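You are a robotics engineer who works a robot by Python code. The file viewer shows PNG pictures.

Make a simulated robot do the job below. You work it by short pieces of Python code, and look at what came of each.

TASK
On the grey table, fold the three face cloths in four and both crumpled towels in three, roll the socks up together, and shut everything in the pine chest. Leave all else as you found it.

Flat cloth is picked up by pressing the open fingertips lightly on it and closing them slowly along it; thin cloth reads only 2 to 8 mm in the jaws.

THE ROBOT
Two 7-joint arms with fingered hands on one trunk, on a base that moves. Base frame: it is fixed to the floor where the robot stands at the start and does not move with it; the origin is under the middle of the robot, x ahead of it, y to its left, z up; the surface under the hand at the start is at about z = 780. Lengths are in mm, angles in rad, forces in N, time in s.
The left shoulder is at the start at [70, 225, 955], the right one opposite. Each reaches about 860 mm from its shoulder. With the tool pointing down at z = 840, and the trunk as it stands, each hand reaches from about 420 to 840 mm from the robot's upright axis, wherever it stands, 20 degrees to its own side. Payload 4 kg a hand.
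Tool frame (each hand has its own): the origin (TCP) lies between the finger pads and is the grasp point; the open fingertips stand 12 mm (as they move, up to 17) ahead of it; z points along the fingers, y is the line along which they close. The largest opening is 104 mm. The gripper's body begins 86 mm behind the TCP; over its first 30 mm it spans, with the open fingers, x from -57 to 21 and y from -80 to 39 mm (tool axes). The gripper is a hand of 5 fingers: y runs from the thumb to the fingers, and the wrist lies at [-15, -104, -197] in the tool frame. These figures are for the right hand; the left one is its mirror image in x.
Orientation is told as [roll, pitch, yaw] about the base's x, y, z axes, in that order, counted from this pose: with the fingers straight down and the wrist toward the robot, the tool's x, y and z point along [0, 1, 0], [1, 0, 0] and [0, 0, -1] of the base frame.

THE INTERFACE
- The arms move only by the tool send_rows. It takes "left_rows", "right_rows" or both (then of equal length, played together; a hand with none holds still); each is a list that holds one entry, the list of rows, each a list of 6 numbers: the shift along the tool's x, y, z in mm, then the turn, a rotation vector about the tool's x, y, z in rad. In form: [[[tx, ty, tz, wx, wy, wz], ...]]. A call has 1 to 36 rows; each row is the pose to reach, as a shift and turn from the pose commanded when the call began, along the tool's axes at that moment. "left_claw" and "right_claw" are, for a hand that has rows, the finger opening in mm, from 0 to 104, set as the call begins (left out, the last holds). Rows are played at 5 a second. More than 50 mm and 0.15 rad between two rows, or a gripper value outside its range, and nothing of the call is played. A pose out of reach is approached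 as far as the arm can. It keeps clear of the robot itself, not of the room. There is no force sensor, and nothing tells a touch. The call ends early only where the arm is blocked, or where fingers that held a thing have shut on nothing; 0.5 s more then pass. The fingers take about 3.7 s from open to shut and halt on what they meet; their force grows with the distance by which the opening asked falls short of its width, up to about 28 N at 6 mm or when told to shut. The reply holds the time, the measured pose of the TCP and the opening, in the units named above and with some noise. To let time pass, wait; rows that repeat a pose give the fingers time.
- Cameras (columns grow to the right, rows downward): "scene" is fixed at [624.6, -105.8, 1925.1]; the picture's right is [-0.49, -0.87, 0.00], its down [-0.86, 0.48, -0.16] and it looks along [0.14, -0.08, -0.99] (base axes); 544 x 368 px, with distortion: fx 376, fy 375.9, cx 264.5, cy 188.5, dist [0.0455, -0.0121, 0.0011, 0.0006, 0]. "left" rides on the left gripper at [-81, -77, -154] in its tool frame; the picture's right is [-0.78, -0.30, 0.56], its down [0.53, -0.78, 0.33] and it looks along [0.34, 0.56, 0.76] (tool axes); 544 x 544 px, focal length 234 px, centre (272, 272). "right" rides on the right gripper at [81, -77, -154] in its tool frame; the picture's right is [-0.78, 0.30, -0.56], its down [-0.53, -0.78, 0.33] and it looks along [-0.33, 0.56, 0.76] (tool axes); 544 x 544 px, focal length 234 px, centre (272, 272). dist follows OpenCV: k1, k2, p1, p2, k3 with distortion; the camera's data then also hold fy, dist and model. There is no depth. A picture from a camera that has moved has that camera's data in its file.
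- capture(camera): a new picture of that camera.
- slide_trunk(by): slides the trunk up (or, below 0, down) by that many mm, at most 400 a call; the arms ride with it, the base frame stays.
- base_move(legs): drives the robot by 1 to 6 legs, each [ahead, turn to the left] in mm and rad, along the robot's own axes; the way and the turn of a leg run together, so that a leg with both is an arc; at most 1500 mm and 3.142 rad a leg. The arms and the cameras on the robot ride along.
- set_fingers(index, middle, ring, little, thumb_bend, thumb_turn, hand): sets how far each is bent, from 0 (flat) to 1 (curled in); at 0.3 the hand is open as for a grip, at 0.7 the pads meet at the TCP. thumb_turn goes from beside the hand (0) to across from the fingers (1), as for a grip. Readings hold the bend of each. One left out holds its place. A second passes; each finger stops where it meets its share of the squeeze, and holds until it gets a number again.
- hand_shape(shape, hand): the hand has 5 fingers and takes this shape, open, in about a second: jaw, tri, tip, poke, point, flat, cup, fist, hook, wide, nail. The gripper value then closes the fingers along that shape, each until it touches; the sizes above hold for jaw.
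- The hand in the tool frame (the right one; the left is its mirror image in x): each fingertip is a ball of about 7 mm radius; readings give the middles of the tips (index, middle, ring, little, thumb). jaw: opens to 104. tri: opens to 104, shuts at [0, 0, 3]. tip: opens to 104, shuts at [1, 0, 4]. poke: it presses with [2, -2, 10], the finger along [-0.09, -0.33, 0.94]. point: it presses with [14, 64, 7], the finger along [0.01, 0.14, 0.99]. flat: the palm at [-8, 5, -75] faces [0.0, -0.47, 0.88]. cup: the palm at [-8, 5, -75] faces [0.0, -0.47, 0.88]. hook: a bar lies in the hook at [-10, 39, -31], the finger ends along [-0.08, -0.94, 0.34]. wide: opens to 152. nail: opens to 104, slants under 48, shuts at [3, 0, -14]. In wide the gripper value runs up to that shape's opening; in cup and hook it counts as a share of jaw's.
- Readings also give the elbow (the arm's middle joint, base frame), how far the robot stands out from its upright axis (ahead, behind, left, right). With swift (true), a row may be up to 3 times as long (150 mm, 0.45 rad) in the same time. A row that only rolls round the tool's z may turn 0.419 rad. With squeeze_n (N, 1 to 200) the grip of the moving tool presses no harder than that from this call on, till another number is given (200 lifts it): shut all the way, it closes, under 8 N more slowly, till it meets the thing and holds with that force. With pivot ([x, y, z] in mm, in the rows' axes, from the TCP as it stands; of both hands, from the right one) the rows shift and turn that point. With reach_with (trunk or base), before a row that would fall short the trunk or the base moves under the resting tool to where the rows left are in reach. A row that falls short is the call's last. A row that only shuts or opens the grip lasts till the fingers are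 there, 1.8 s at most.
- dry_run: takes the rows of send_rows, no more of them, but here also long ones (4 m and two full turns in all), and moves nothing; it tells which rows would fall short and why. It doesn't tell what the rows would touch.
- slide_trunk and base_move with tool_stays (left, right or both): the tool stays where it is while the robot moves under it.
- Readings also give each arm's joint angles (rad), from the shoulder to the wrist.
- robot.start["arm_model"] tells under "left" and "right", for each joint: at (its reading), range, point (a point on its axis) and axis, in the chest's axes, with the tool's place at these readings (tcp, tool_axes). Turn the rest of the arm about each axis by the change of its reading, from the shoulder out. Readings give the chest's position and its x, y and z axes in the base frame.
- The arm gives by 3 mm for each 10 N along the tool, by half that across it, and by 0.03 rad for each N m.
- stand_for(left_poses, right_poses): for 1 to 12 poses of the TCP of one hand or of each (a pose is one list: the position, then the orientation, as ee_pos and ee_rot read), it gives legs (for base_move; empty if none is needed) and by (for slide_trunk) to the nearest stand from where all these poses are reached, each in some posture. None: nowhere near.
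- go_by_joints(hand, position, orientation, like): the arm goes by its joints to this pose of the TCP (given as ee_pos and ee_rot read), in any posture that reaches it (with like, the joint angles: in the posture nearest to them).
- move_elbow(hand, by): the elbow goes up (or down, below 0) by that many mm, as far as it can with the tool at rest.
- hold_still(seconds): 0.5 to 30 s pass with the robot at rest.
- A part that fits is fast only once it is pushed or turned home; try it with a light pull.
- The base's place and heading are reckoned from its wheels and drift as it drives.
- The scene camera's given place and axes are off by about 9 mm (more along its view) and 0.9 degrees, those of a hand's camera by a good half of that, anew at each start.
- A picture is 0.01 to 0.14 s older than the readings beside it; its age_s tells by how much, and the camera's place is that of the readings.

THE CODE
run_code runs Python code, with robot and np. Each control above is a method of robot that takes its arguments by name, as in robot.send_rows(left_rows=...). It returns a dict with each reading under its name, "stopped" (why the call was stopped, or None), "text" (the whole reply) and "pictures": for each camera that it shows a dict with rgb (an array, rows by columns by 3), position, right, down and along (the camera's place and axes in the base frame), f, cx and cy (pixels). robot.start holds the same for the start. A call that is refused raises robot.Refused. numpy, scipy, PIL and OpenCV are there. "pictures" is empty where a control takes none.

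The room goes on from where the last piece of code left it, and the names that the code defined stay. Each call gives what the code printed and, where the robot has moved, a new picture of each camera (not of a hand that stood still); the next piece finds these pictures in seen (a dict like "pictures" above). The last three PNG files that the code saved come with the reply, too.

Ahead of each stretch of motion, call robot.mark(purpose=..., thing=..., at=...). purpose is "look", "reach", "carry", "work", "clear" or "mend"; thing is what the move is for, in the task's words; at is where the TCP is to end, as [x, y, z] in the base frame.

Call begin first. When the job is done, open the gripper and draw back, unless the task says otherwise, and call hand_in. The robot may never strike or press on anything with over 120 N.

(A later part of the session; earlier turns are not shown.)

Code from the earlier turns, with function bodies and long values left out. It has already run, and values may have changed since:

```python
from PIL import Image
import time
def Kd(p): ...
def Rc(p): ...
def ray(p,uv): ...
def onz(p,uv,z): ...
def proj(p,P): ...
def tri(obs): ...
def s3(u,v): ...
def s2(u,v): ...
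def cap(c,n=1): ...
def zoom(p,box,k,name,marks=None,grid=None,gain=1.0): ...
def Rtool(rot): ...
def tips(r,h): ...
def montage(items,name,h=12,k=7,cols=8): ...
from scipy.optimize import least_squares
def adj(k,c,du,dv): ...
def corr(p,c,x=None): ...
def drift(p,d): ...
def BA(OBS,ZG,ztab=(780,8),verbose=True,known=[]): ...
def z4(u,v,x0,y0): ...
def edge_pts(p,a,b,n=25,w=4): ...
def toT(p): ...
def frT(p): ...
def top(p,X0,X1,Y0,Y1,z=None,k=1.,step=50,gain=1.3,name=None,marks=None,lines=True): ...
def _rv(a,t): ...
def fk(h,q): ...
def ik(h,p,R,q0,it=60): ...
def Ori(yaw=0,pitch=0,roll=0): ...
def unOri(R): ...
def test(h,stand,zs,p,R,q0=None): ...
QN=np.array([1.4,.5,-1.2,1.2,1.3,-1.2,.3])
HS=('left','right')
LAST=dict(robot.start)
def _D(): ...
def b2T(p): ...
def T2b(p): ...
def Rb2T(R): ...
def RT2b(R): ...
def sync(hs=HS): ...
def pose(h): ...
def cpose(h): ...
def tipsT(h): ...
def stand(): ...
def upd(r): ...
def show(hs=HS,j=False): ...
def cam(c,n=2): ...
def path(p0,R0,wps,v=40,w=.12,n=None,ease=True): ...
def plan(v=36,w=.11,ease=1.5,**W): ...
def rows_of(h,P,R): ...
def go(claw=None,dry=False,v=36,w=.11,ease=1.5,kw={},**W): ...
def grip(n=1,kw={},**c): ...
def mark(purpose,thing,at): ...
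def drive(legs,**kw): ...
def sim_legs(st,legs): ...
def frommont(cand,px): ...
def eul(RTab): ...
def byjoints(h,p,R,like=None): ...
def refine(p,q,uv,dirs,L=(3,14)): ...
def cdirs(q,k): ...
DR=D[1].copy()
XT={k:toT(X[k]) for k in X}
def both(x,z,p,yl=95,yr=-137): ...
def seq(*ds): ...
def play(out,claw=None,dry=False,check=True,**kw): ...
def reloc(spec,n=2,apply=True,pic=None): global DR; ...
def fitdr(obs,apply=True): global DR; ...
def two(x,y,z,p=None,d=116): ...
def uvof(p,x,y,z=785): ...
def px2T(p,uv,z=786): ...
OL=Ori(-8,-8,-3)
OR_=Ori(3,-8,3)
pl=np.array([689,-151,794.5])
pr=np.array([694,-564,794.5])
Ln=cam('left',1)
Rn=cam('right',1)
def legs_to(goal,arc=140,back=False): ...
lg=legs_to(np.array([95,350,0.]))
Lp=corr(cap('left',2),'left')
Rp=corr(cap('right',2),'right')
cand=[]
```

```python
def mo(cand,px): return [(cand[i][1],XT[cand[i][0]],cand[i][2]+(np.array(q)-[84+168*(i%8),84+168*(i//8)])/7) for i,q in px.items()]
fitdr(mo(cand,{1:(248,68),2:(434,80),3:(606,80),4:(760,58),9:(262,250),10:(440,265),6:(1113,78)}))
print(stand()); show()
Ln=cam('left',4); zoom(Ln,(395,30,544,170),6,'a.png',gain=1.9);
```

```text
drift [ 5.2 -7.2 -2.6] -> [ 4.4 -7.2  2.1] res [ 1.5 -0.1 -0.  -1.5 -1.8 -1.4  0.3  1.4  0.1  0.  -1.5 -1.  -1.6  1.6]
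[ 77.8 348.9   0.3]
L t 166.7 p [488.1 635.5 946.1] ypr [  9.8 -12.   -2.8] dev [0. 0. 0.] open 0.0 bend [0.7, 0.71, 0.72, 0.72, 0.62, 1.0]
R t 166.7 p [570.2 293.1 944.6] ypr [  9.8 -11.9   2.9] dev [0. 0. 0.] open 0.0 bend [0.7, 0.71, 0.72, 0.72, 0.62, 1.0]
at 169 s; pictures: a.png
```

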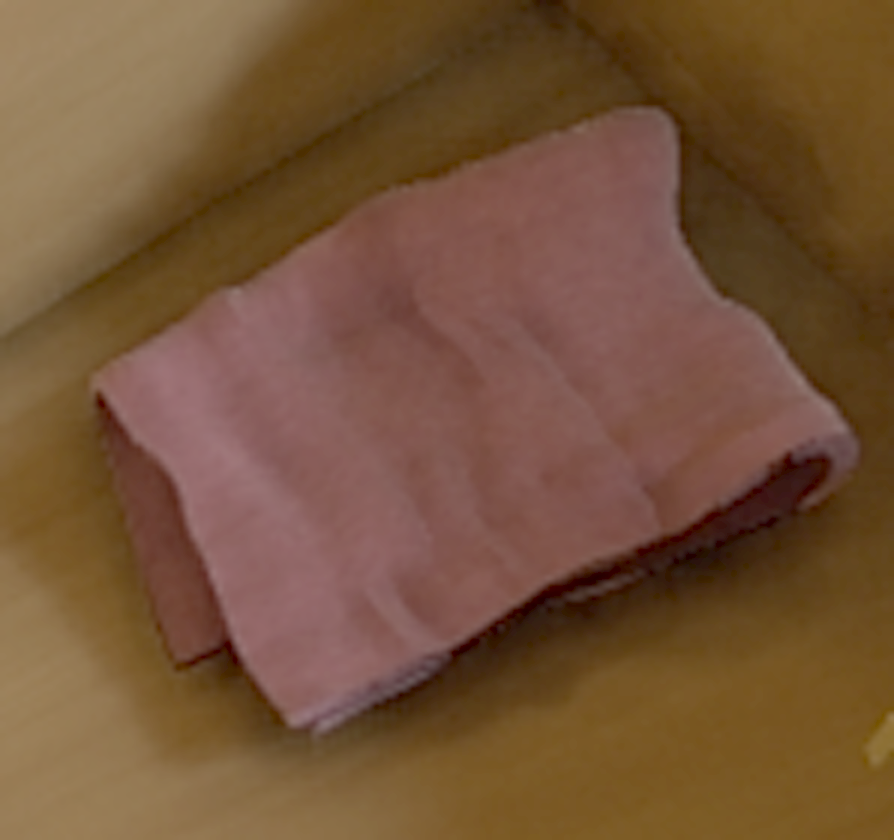

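```python
Oc=Ori(2,-15,-3); y=452
mark('carry','green face cloth',(815,y,662))
r=go(v=22,w=.09,ease=2,right=[((510,230,945),None),((490,190,940),Ori(8,-13,3))],left=[((478,530,915),None),((482,y+8,865),Oc),((505,y,822),Oc),((570,y,790),Oc),((645,y,715),Oc),((720,y,675),Oc),((815,y,662),Oc)]); show()
Ln=cam('left',2); top(Ln,640,920,200,560,k=2.5,z=650,gain=1.9,name='a.png');
```

```text
Traceback (most recent call last):
  File "code52", line 4, in <module>
    r=go(v=22,w=.09,ease=2,right=[((510,230,945),None),((490,190,940),Ori(8,-13,3))],left=[((478,530,915),None),((482,y+8,865),Oc),((505,y,822),Oc),((570,y,790),Oc),((645,y,715),Oc),((720,y,675),Oc),((815,y,662),Oc)]); show()
  File "code8", line 82, in go
    def go(claw=None,dry=False,v=36,w=.11,ease=1.5,kw={},**W): return play(plan(v,w,ease,**W),claw,dry,**kw)
                                                                      ~~~~^^^^^^^^^^^^^^^^^^^^^^^^^^^^^^^^^^
  File "code30", line 9, in play
    if 'every row is in reach' not in t: raise RuntimeError('not played: '+t)
                                         ^^^^^^^^^^^^^^^^^^^^^^^^^^^^^^^^^^^^
RuntimeError: not played: left hand would fall short: row 29, 30 (row 29: joint 4 at its end (1 is at the shoulder); short by 11.0 mm and 0.0 rad; the last pose is in reach with the trunk moved by -50.0 mm; with reach_with the robot looks for a place from which the rows are in reach)
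at 169 s; pictures: scene
```

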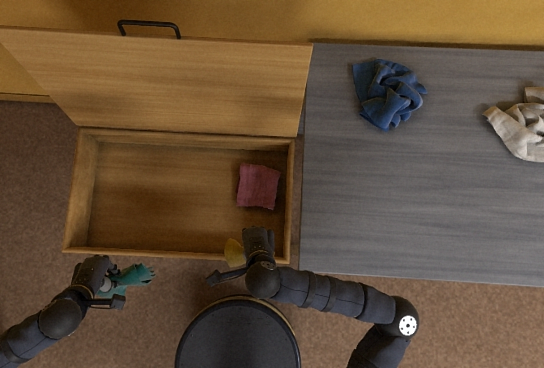

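```python
r=upd(robot.slide_trunk(by=-70,tool_stays='right')); sync(); show()
r=go(v=22,w=.09,ease=2,right=[((510,230,945),None),((490,190,940),Ori(8,-13,3))],left=[((480,540,868),None),((484,y+8,850),Oc),((505,y,820),Oc),((570,y,790),Oc),((645,y,715),Oc),((720,y,675),Oc),((815,y,662),Oc)]); show()
Ln=cam('left',2); top(Ln,640,920,200,560,k=2.5,z=650,gain=1.9,name='a.png');
```

```text
L t 170.9 p [488.6 635.7 875.9] ypr [  9.8 -12.   -2.8] dev [0. 0. 0.] open 0.0 bend [0.7, 0.71, 0.72, 0.72, 0.62, 1.0]
R t 170.9 p [570.4 293.1 945. ] ypr [  9.8 -11.9   2.9] dev [0. 0. 0.] open 0.0 bend [0.7, 0.71, 0.72, 0.72, 0.62, 1.0]
L t 177.3 p [814.9 451.5 662.2] ypr [  2.  -14.9  -3.1] dev [-0.1 -0.5  0.2] open 0.0 bend [0.7, 0.71, 0.72, 0.72, 0.62, 1.0]
R t 177.3 p [489.6 190.3 939.2] ypr [  8.2 -13.    3.1] dev [-0.4  0.3 -0.8] open 0.0 bend [0.7, 0.71, 0.72, 0.72, 0.62, 1.0]
at 177 s; pictures: scene, right, left, a.png
```

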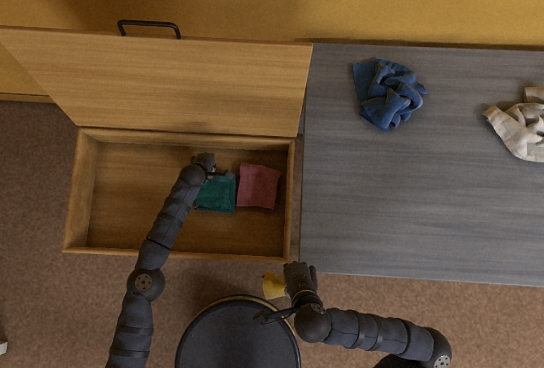

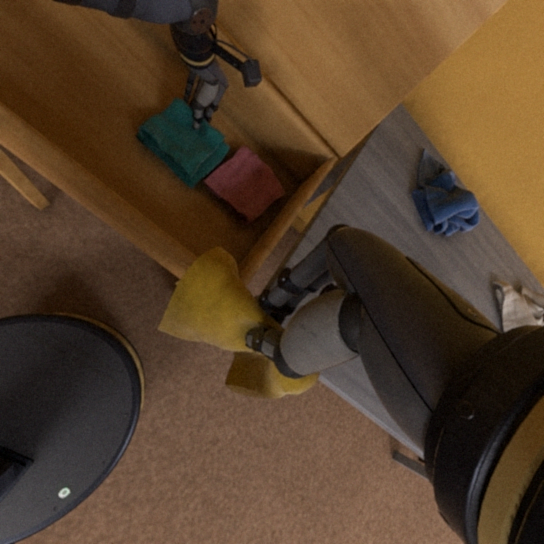

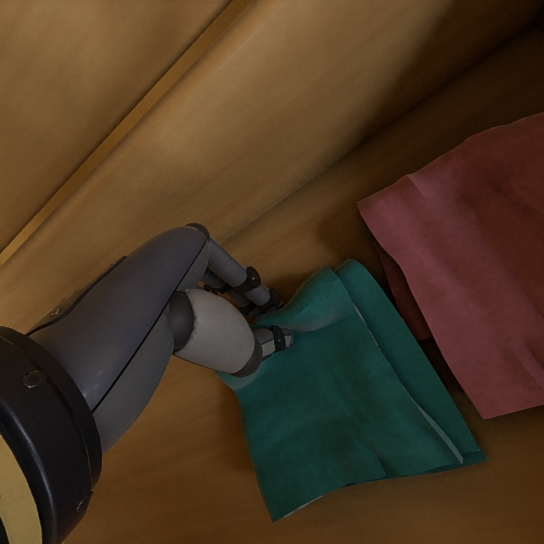

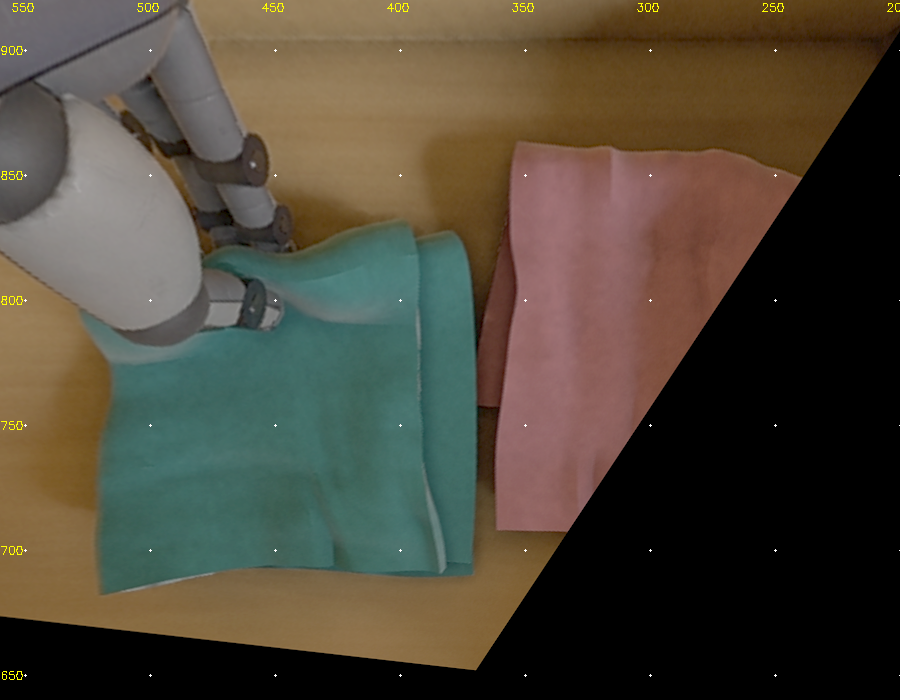

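```python
r=go(v=10,ease=1,left=[((827,460,661),Ori(2,-13,-3))])
mark('clear','green face cloth',(600,690,900))
r=go(claw=dict(left=36),v=4,ease=.5,left=[((833,460,665),None)])
r=go(v=30,left=[((840,461,700),Ori(2,-8,-3)),((815,480,795),None),((700,640,880),None),((620,700,900),Ori(0,0,-3))],right=[((490,200,938),None),((488,230,930),None),((484,360,905),None),((480,440,868),Ori(-2,-15,3))])
Oc=Ori(-2,-15,3); y=462
mark('carry','yellow face cloth',(680,y,662))
r=go(v=20,w=.09,ease=2,right=[((503,y,822),Oc),((565,y,790),Oc),((620,y,735),Oc),((655,y,690),Oc),((676,y,664),Oc)]); show()
Rn=cam('right',2); top(Rn,530,880,330,600,k=2.5,z=650,gain=1.9,name='a.png');
```

```text
Traceback (most recent call last):
  File "code54", line 4, in <module>
    r=go(claw=dict(left=36),v=4,ease=.5,left=[((833,460,665),None)])
  File "code8", line 82, in go
    def go(claw=None,dry=False,v=36,w=.11,ease=1.5,kw={},**W): return play(plan(v,w,ease,**W),claw,dry,**kw)
                                                                      ~~~~^^^^^^^^^^^^^^^^^^^^^^^^^^^^^^^^^^
  File "code30", line 9, in play
    if 'every row is in reach' not in t: raise RuntimeError('not played: '+t)
                                         ^^^^^^^^^^^^^^^^^^^^^^^^^^^^^^^^^^^^
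RuntimeError: not played: left hand would fall short: row 1, 2, 3 (row 1: the arm is stretched; short by 3.0 mm and 0.0 rad; the last pose is in reach with the trunk moved by -50.0 mm; with reach_with the robot looks for a place from which the rows are in reach)
at 180 s; pictures: scene, left
```

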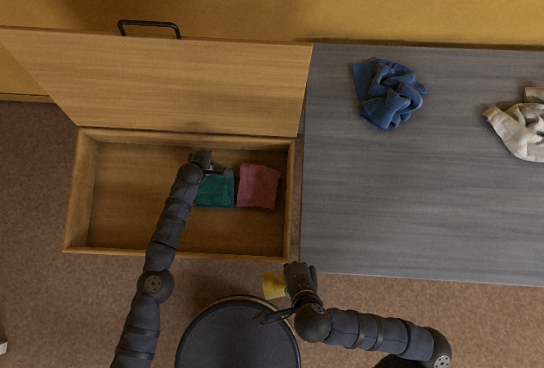

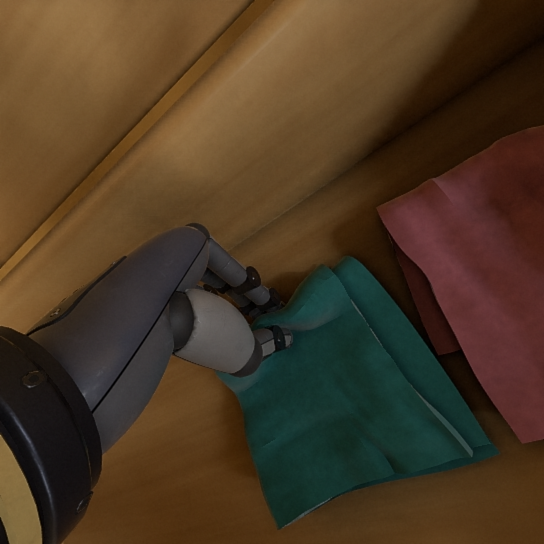

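```python
r=go(claw=dict(left=36),v=4,w=.04,ease=.5,left=[((832,460,665),Ori(2,-8,-3))])
r=go(v=30,left=[((840,461,700),Ori(2,-4,-3)),((815,480,795),None),((700,640,880),None),((620,700,900),Ori(0,0,-3))],right=[((490,200,938),None),((488,230,930),None),((484,360,905),None),((480,440,868),Ori(-2,-15,3))])
Oc=Ori(-2,-15,3); y=462
mark('carry','yellow face cloth',(680,y,662))
r=go(v=20,w=.09,ease=2,right=[((503,y,822),Oc),((565,y,790),Oc),((620,y,735),Oc),((655,y,690),Oc),((676,y,664),Oc)]); show()
Rn=cam('right',2); top(Rn,530,880,330,600,k=2.5,z=650,gain=1.9,name='a.png');
```

```text
L t 189.8 p [619.4 699.7 899.5] ypr [ 0.  -0.1 -2.8] dev [-0.6 -0.3 -0.5] open 37.4 bend [0.56, 0.56, 0.56, 0.56, 0.55, 1.0]
R t 189.8 p [675.9 462.2 663.9] ypr [ -1.7 -14.9   3.1] dev [-0.1  0.2 -0.1] open 0.0 bend [0.7, 0.71, 0.72, 0.72, 0.62, 1.0]
at 190 s; pictures: scene, right, left, a.png
```

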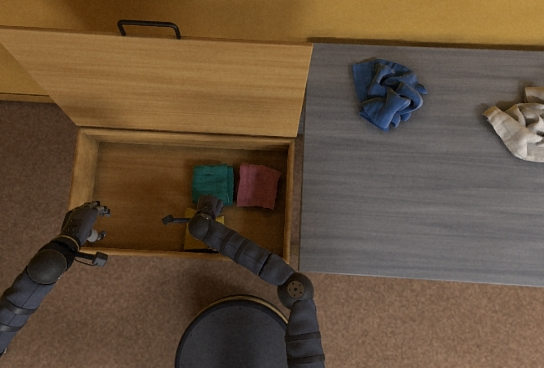

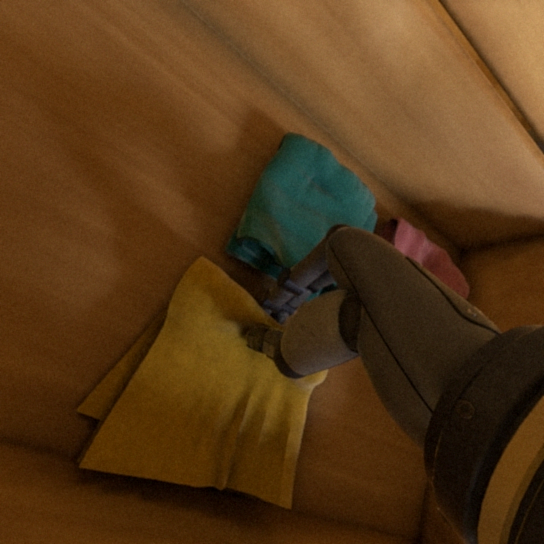

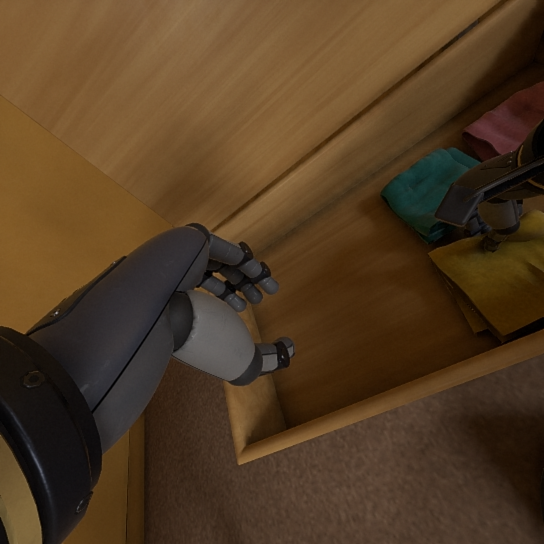

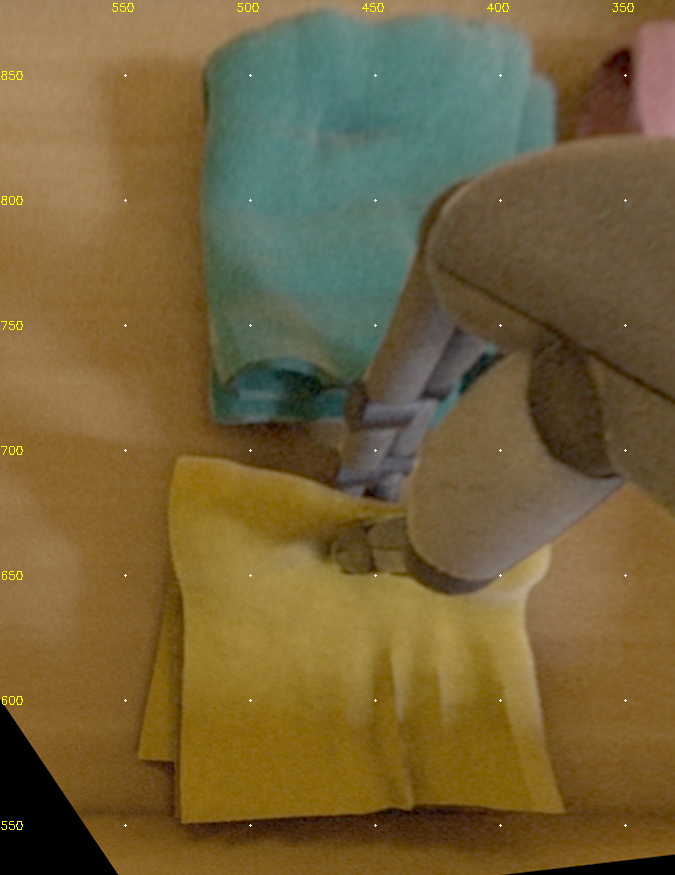

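```python
r=go(v=8,ease=1,right=[((686,452,663),Ori(-2,-10,3))])
mark('clear','yellow face cloth',(800,310,760))
r=go(claw=dict(right=32),v=5,w=.04,ease=.5,right=[((690,452,674),Ori(-2,-6,3))])
r=go(v=24,right=[((700,450,710),None),((760,370,760),None),((820,305,735),Ori(0,-6,3))]); show(['right'])
Rn=cam('right',3);Sn=cam('scene',3); Image.fromarray(np.hstack([top(p,530,920,190,560,k=2,z=655,gain=1.9) for p in (Rn,Sn)])).save('a.png')
```

```text
R t 194.8 p [819.4 304.  734.2] ypr [-0.1 -6.   3.1] dev [-0.6 -1.  -0.8] open 32.3 bend [0.57, 0.58, 0.58, 0.58, 0.58, 1.0]
at 195 s; pictures: scene, right, a.png
```

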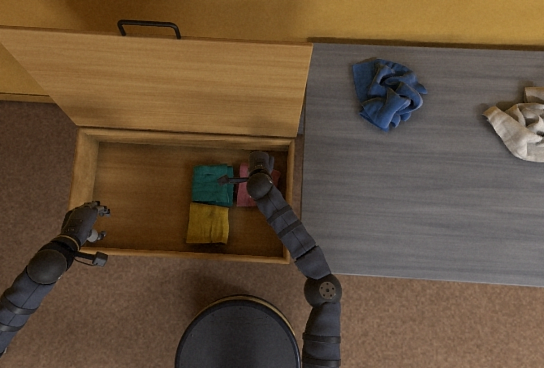

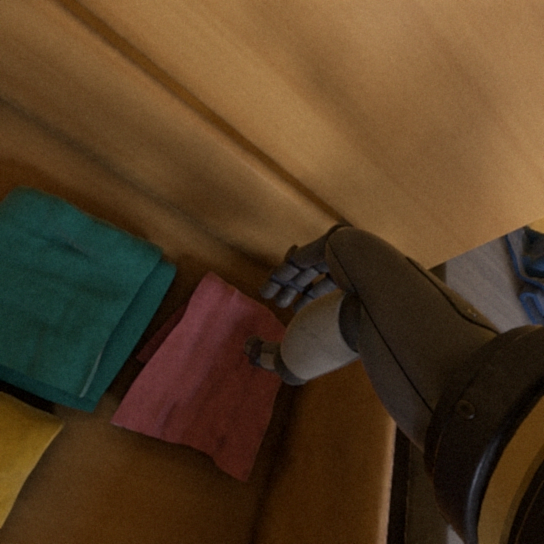

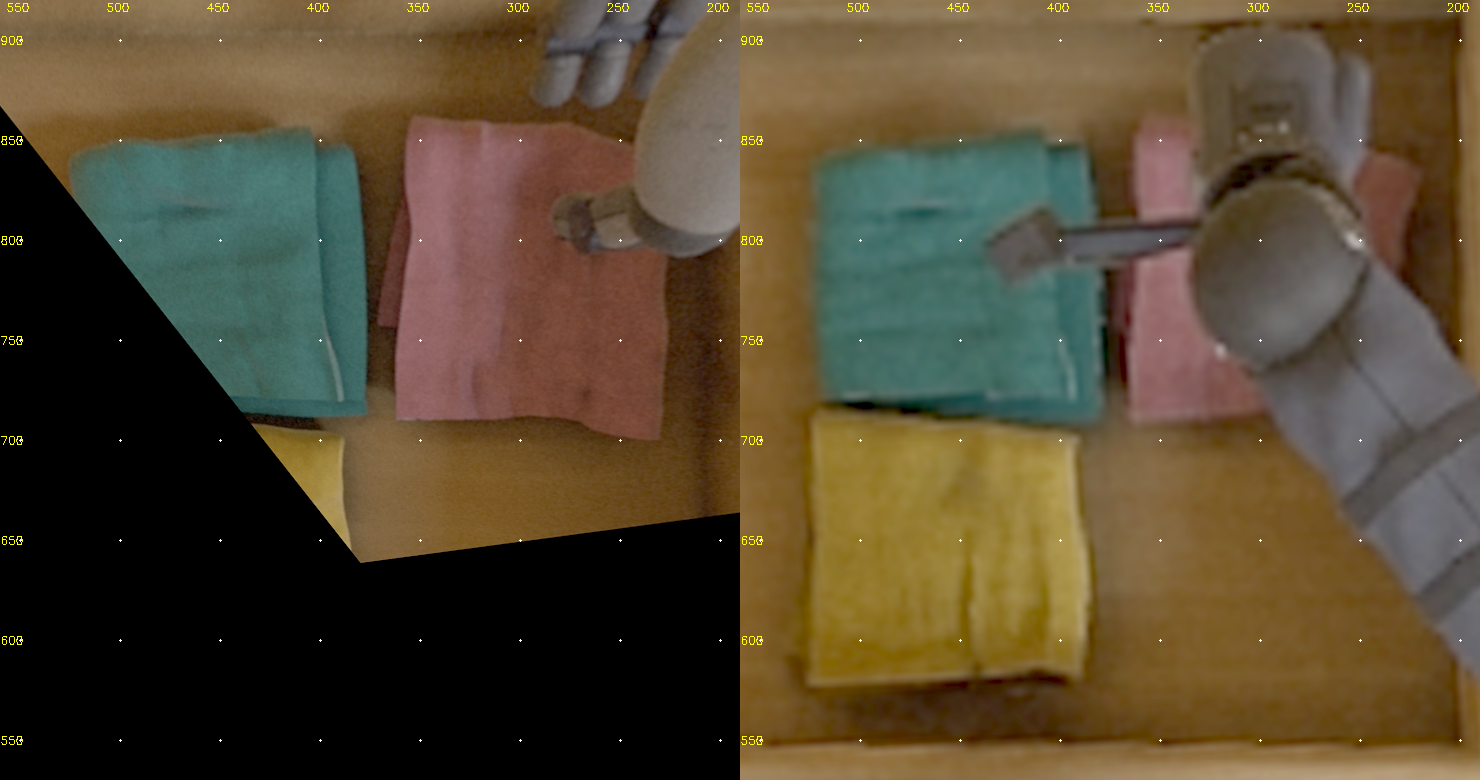

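```python
OR_=Ori(-3,-8,3); pr=np.array([840,296,652.])
mark('mend','pink face cloth',pr)
r=go(claw=dict(right=46),v=16,ease=2,right=[(pr+[0,0,30],OR_),(pr,OR_)]); show(['right']); print(tipsT('right').round())
```

```text
Traceback (most recent call last):
  File "code57", line 4, in <module>
    r=go(claw=dict(right=46),v=16,ease=2,right=[(pr+[0,0,30],OR_),(pr,OR_)]); show(['right']); print(tipsT('right').round())
  File "code8", line 82, in go
    def go(claw=None,dry=False,v=36,w=.11,ease=1.5,kw={},**W): return play(plan(v,w,ease,**W),claw,dry,**kw)
                                                                      ~~~~^^^^^^^^^^^^^^^^^^^^^^^^^^^^^^^^^^
  File "code30", line 9, in play
    if 'every row is in reach' not in t: raise RuntimeError('not played: '+t)
                                         ^^^^^^^^^^^^^^^^^^^^^^^^^^^^^^^^^^^^
RuntimeError: not played: right hand would fall short: row 6, 7, 8 (row 6: the arm is stretched; short by 4.0 mm and 0.0 rad; the last pose is in reach with the trunk moved by -50.0 mm; with reach_with the robot looks for a place from which the rows are in reach)
at 195 s; pictures: scene
```

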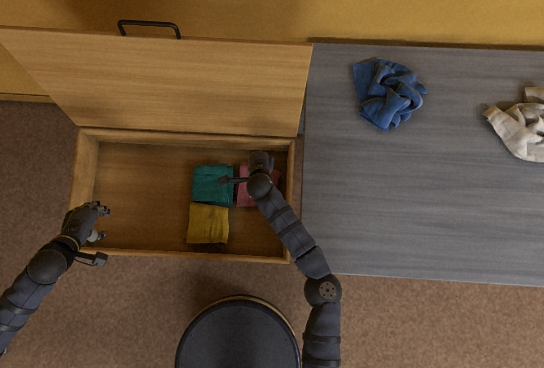

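```python
r=upd(robot.slide_trunk(by=-48)); sync()
r=go(claw=dict(right=46),v=10,ease=1.5,right=[(pr+[0,0,26],OR_),(pr,OR_)]); show(['right']); print(tipsT('right').round())
```

```text
R t 197.9 p [840.1 296.  653.8] ypr [-2.7 -8.1  2.9] dev [ 0.1 -0.   1.8] open 45.9 bend [0.52, 0.52, 0.52, 0.53, 0.52, 1.0]
[[869. 301. 646.]
 [869. 284. 646.]
 [869. 266. 648.]
 [872. 253. 659.]
 [809. 297. 655.]]
at 198 s; pictures: scene, right, left
```

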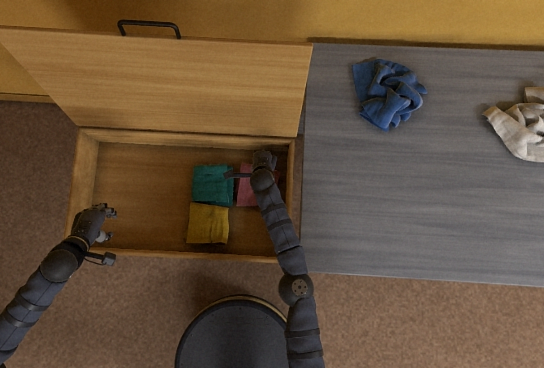

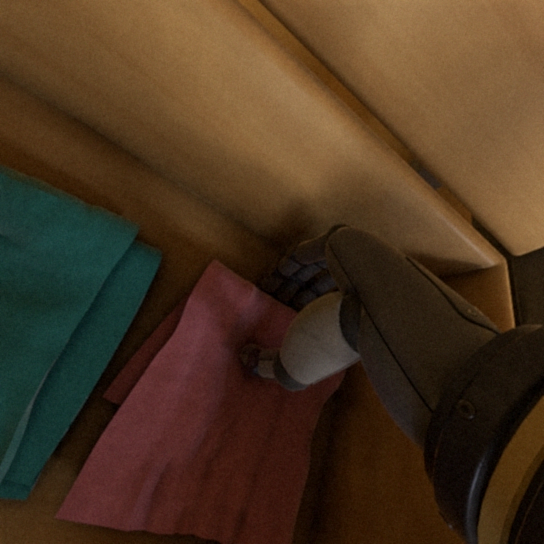

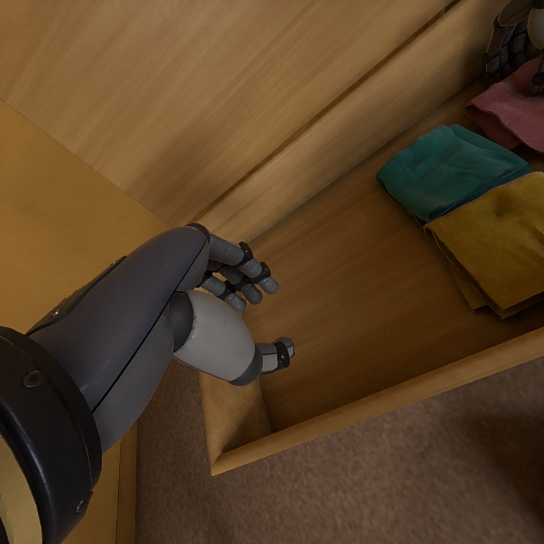

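```python
r=grip(n=3,right=0); show(['right']); print(LAST['right_fingertips'])
r=go(v=16,ease=3,right=[(pr+[-8,0,40],None),((770,290,775),Ori(0,-8,3))])
r=upd(robot.slide_trunk(by=170)); sync(); show()
time.sleep(1); Rn=cam('right',2); zoom(Rn,(124,230,374,480),3,'a.png',gain=1.6);
```

```text
R t 200.9 p [839.6 296.3 654.6] ypr [-2.7 -8.1  2.9] dev [-0.4  0.3  2.6] open 0.0 bend [0.71, 0.71, 0.72, 0.72, 0.62, 1.0]
[[5.7, -0.7, 2.9], [-9.5, 0.7, 4.2], [-28.4, 0.3, 1.2], [-41.2, 2.4, -12.9], [0.7, -19.1, 2.5]]
L t 206.6 p [ 619.8  700.  1020.1] ypr [ 0.  -0.1 -2.8] dev [0. 0. 0.] open 37.4 bend [0.56, 0.56, 0.56, 0.56, 0.55, 1.0]
R t 206.6 p [770.5 290.1 943.3] ypr [ 0.  -8.2  2.9] dev [0. 0. 0.] open 0.0 bend [0.71, 0.71, 0.72, 0.72, 0.61, 1.0]
at 208 s; pictures: scene, right, left, a.png
```

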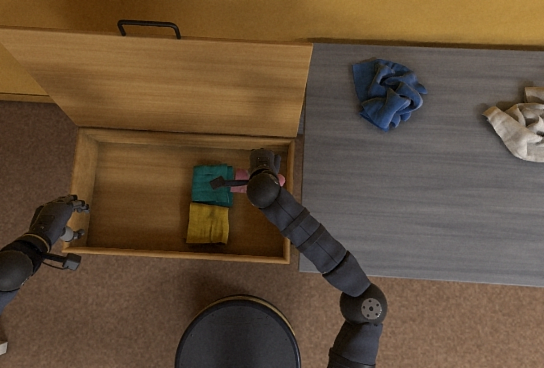

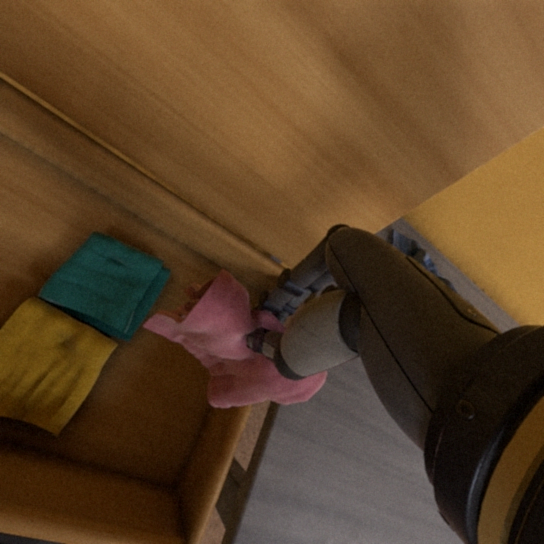

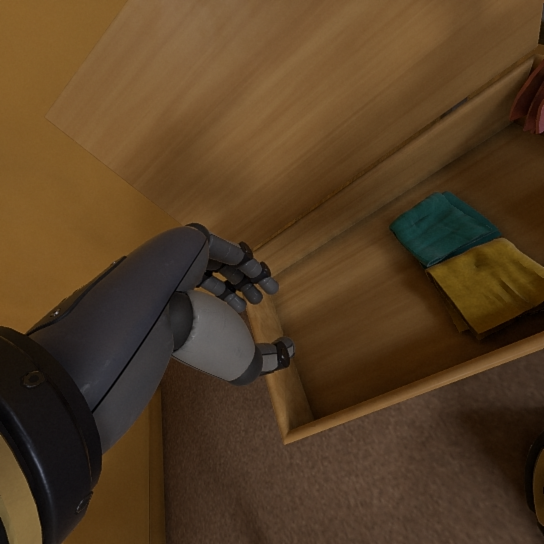

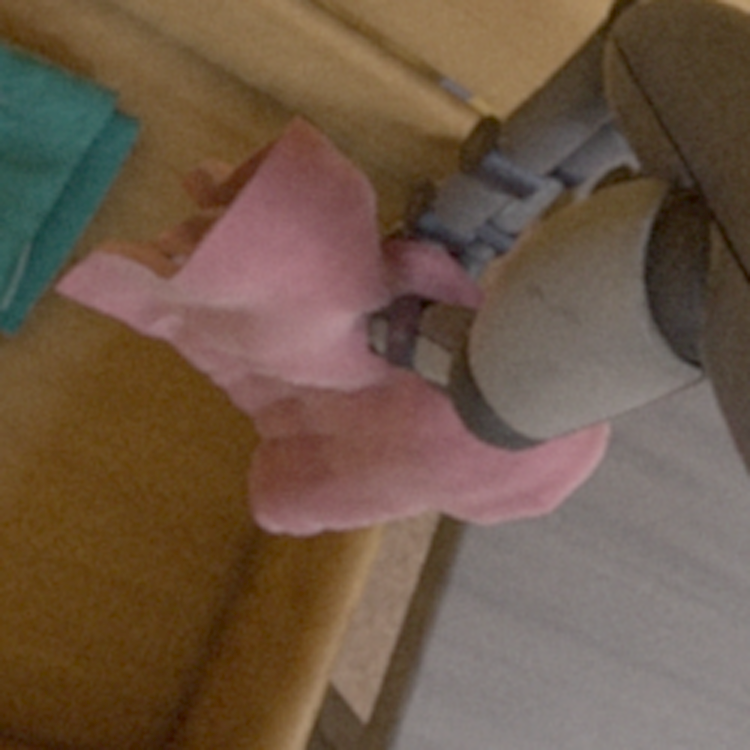

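```python
lg=legs_to(np.array([95,0,0.]),arc=120); print(np.round(lg))
mark('mend','pink face cloth',(790,-60,943))
drive(lg); show()
def landmarks(ks='chestFL chestFRi chestBR chestBL floorBR floorBL tabFL tabBL lidBR lidBL lidTR',name='a.png'):
    global cand,Lp,Rp
    Lp=corr(cap('left',2),'left');Rp=corr(cap('right',2),'right'); cand=[]
    for c,p in (('L',Lp),('R',Rp)):
        for k in ks.split():
            u=proj(drift(p,DR),frT(XT[k])); uu=u[0] if c=='L' else 544-u[0]
            hid=(uu<300 and u[1]>225 and u[1]<380) or (uu<110 and u[1]>320)
            if 8<min(u) and max(u)<536 and not hid: cand.append((k,p,u,c))
    montage([(f'{i} {k} {c}',p,u) for i,(k,p,u,c) in enumerate(cand)],name)
landmarks()
```

```text
[[   0. -101.]
 [ 273.    0.]
 [ 120.  101.]]
stand [77.7 -0.4 -1.1]
L t 218.4 p [ 631.7  336.8 1021.3] ypr [-1.3 -0.1 -2.8] dev [0. 0. 0.] open 37.4 bend [0.56, 0.56, 0.56, 0.56, 0.55, 1.0]
R t 218.4 p [772.4 -76.3 944.9] ypr [-1.3 -8.2  2.9] dev [0. 0. 0.] open 0.0 bend [0.71, 0.71, 0.72, 0.72, 0.62, 1.0]
at 219 s; pictures: scene, right, left, a.png
```

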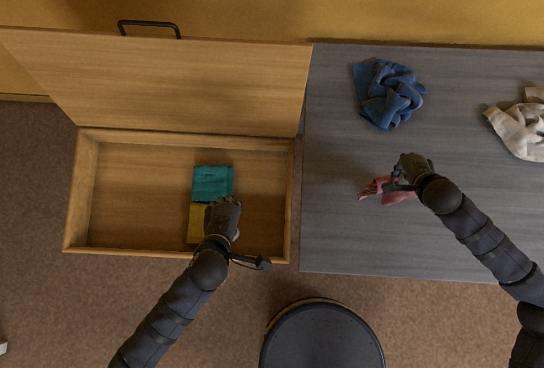

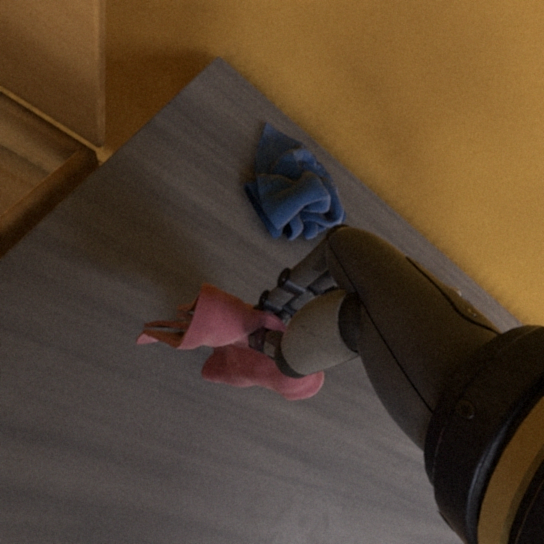

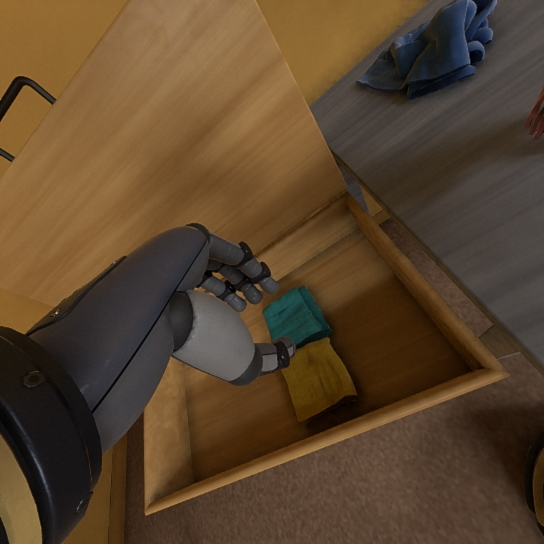

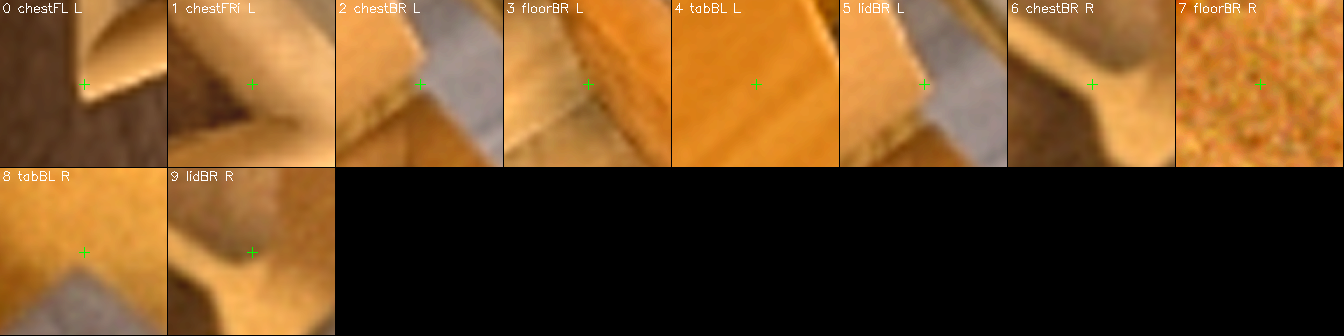

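```python
fitdr(mo(cand,{0:(82,103),2:(428,95),3:(592,94),5:(930,98),6:(1092,97),8:(79,264),9:(246,270)}))
def Or(y): return Ori(y,-15,3)
mark('mend','pink face cloth',(660,75,806))
r=go(v=22,w=.1,ease=2,right=[((600,-110,935),None),((486,-135,903),Or(8)),((474,-138,850),Or(10)),((545,-128,814),Or(12)),((630,-95,807),Or(35)),((665,-20,806),Or(68)),((668,70,806),Or(86))],left=[((640,260,960),None),((660,215,890),Ori(-80,6,-3))]); show()
Rn=cam('right',3);Ln=cam('left',3); Image.fromarray(np.hstack([top(p,560,780,-90,140,k=3,z=790,gain=1.6) for p in (Rn,Ln)])).save('a.png')
```

```text
drift [ 4.4 -7.2  2.1] -> [ 8.1 -8.6  2.1] res [ 0.6 -0.2  0.1 -0.8  0.5 -0.6  0.4 -1.2 -1.3  0.2  0.2 -0.5 -0.4 -0.5]
L t 226.4 p [659.6 214.6 890.4] ypr [-80.    6.1  -3.1] dev [-0.4 -0.4  0.4] open 37.4 bend [0.56, 0.56, 0.56, 0.56, 0.55, 1.0]
R t 226.4 p [667.7  69.6 805.8] ypr [ 86.1 -15.1   3.2] dev [-0.3 -0.4 -0.2] open 0.0 bend [0.7, 0.72, 0.72, 0.72, 0.63, 0.99]
at 226 s; pictures: scene, right, left, a.png
```

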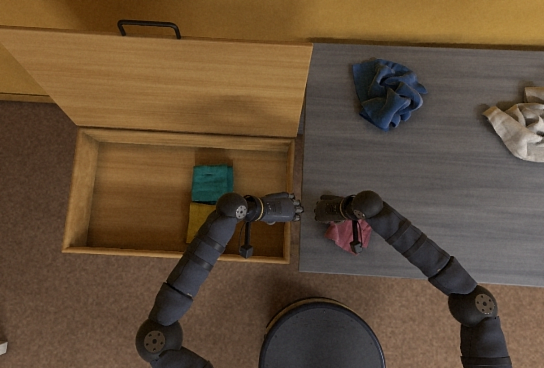

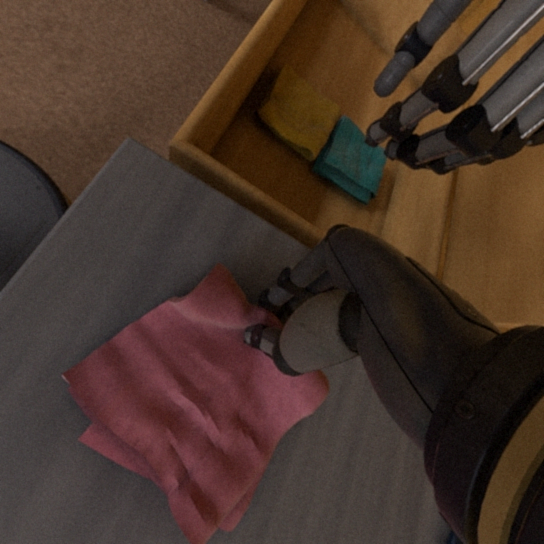

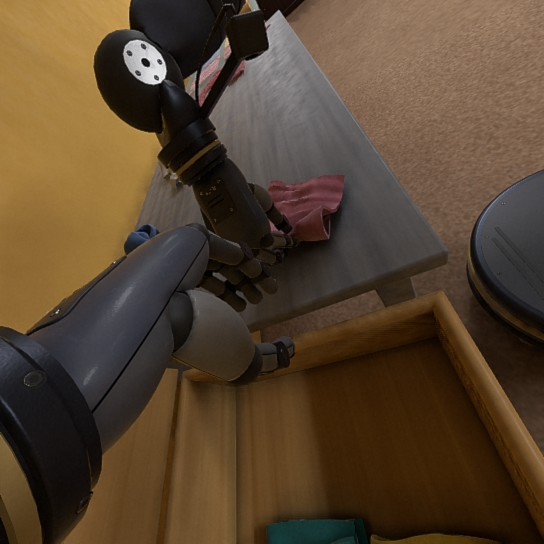

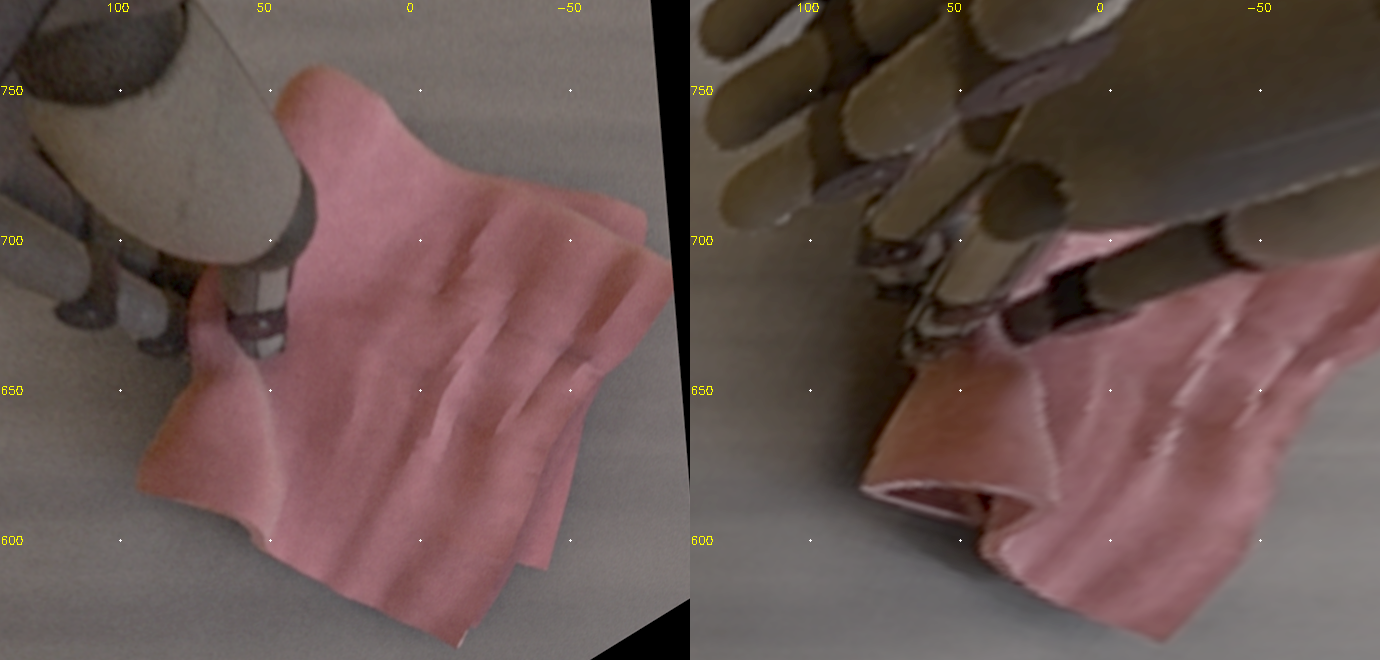

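```python
r=go(claw=dict(right=36),v=4,ease=.5,right=[((670,78,810),None)])
r=go(v=26,right=[((674,92,838),Ori(84,-8,3)),((676,30,880),None),((665,-165,850),Ori(70,8,3))]); show()
Rn=cam('right',4);Ln=cam('left',3);Sn=cam('scene',3); Image.fromarray(np.hstack([top(p,550,780,-100,130,k=2.2,z=792,gain=1.6) for p in (Sn,Rn,Ln)])).save('a.png')
u=proj(Rn,frT([655,0,790])).astype(int);v=proj(Ln,frT([655,0,790])).astype(int)
def zat(p,P,h,k,gain=1.6):
    u=np.clip(proj(p,frT(P)).astype(int),h,np.array(p['rgb'].shape[1::-1])-h); return zoom(p,(u[0]-h,u[1]-h,u[0]+h,u[1]+h),k,None,gain=gain)
Image.fromarray(np.hstack([zat(Rn,[655,0,790],90,4),zat(Ln,[655,0,790],90,4)])).save('b.png')
```

```text
L t 230.7 p [660.1 214.6 889.9] ypr [-80.1   6.1  -3.1] dev [ 0.1 -0.4 -0.1] open 37.4 bend [0.56, 0.56, 0.56, 0.56, 0.55, 1.0]
R t 230.7 p [ 665.2 -165.5  850.1] ypr [69.9  8.2  2.8] dev [ 0.2 -0.5  0.1] open 37.1 bend [0.56, 0.56, 0.56, 0.56, 0.56, 1.0]
at 231 s; pictures: scene, right, a.png, b.png
```

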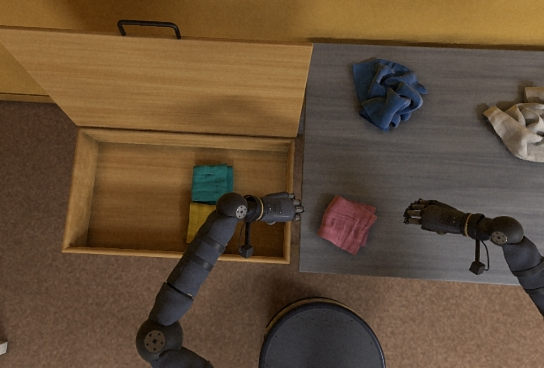

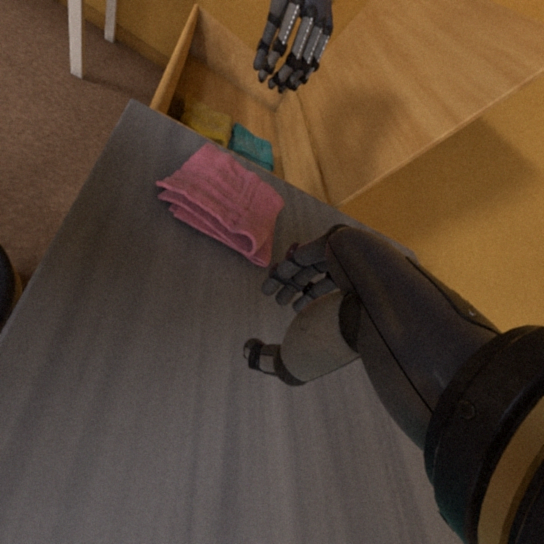

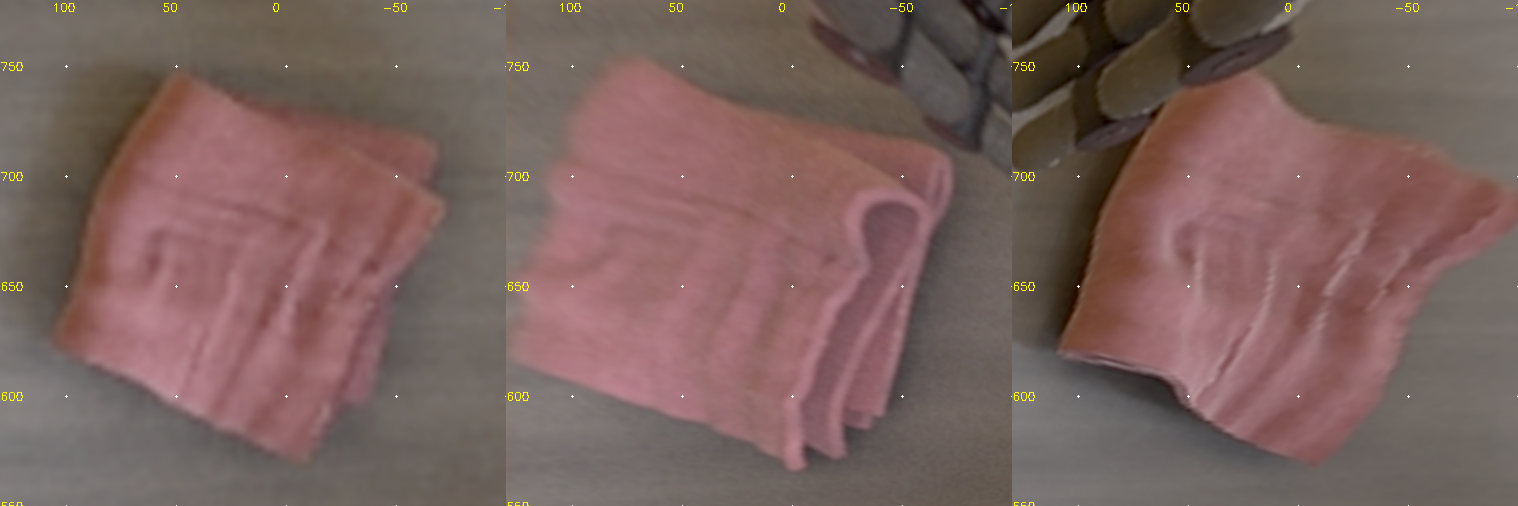

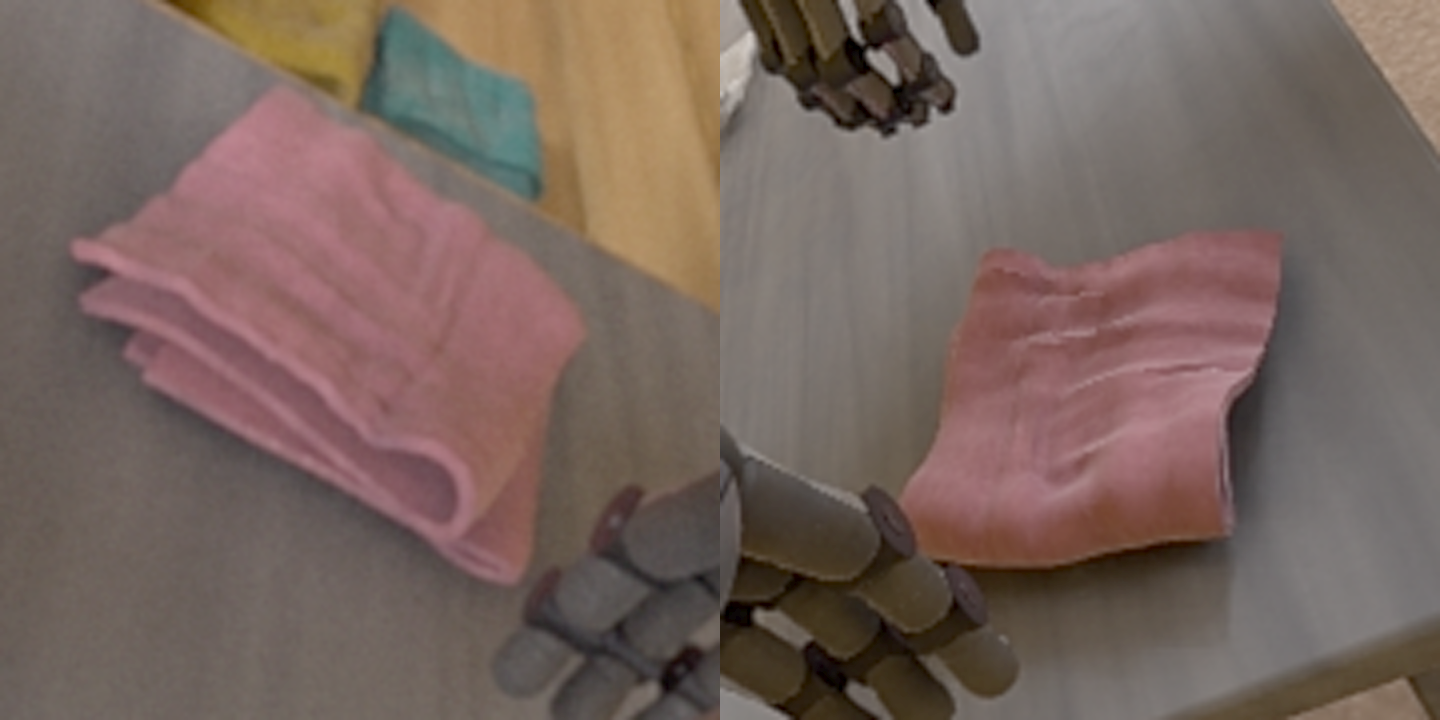

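```python
OL=Ori(66,-8,-3); nrm=np.array([np.cos(np.radians(66)),np.sin(np.radians(66)),0])
pl=np.array([682,86,794.5])-nrm*13+np.array([.91,-.41,0])*2
Wp=dict(left=[((655,150,885),Ori(-10,0,-3)),(pl+[0,4,60],Ori(55,-6,-3)),(pl+[0,2,28],OL),(pl,OL)],right=[((670,-260,890),None),((700,-340,920),None),((710,-360,930),None),((715,-370,935),Ori(20,10,5))])
print(pl); go(dry=True,v=30,w=.13,ease=2,**Wp)
np.set_printoptions(precision=2); print(test('left',stand(),LAST['chest position'][2],pl,OL,LAST['left_joint angles'])[:3],LAST['chest position'])
print(test('left',stand(),LAST['chest position'][2],(815,290,662),Ori(0,-12,-3),QN)[:3]); print(test('left',stand(),LAST['chest position'][2],(686,290,662),Ori(0,-12,-3),QN)[:3]);np.set_printoptions(precision=1)
```

```text
[678.5  73.3 794.5]
dry 23 rows: every row is in reach
(array([ 1.39,  0.25, -1.69,  1.33,  1.03, -1.67,  2.32]), np.float64(1.53129001123155e-13), np.float64(0.33242411211970135)) [65.9, -37.5, 1128.1]
(array([ 1.1 ,  0.32, -1.31,  0.35,  1.34, -0.78,  0.05]), np.float64(37.291700445238924), np.float64(0.32000000902395037))
(array([ 0.84,  0.76, -1.15,  1.26,  0.91, -0.9 ,  0.59]), np.float64(4.152640058841949e-13), np.float64(1.1039620022636039))
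at 231 s; pictures: scene
```

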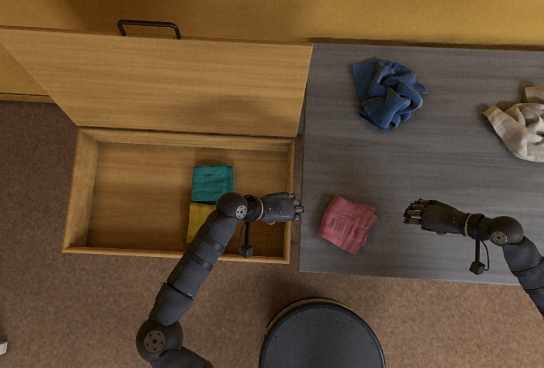

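```python
mark('reach','pink face cloth',pl)
r=go(claw=dict(left=42),v=30,w=.13,ease=2.5,**Wp); show(['left']); print(tipsT('left').round())
r=grip(n=3,left=0); show(['left']); print(LAST['left_fingertips'])
Ln=cam('left',2); zoom(Ln,(200,250,480,530),2.5,'a.png',gain=1.7);
```

```text
L t 236.5 p [678.9  73.5 796.7] ypr [66.  -8.3 -3.1] dev [0.4 0.2 2.2] open 42.8 bend [0.53, 0.54, 0.54, 0.54, 0.53, 1.0]
[[696.  95. 789.]
 [680. 103. 788.]
 [665. 110. 791.]
 [652. 120. 802.]
 [667.  48. 798.]]
L t 239.4 p [678.6  71.1 798.3] ypr [65.9 -8.3 -3.2] dev [ 0.1 -2.2  3.8] open 0.0 bend [0.71, 0.71, 0.71, 0.72, 0.62, 1.0]
[[-6.1, -0.4, 2.0], [13.6, 1.0, 3.9], [28.4, -0.6, 0.5], [43.1, 1.6, -11.9], [0.4, -20.0, 3.2]]
at 239 s; pictures: scene, right, left, a.png
```

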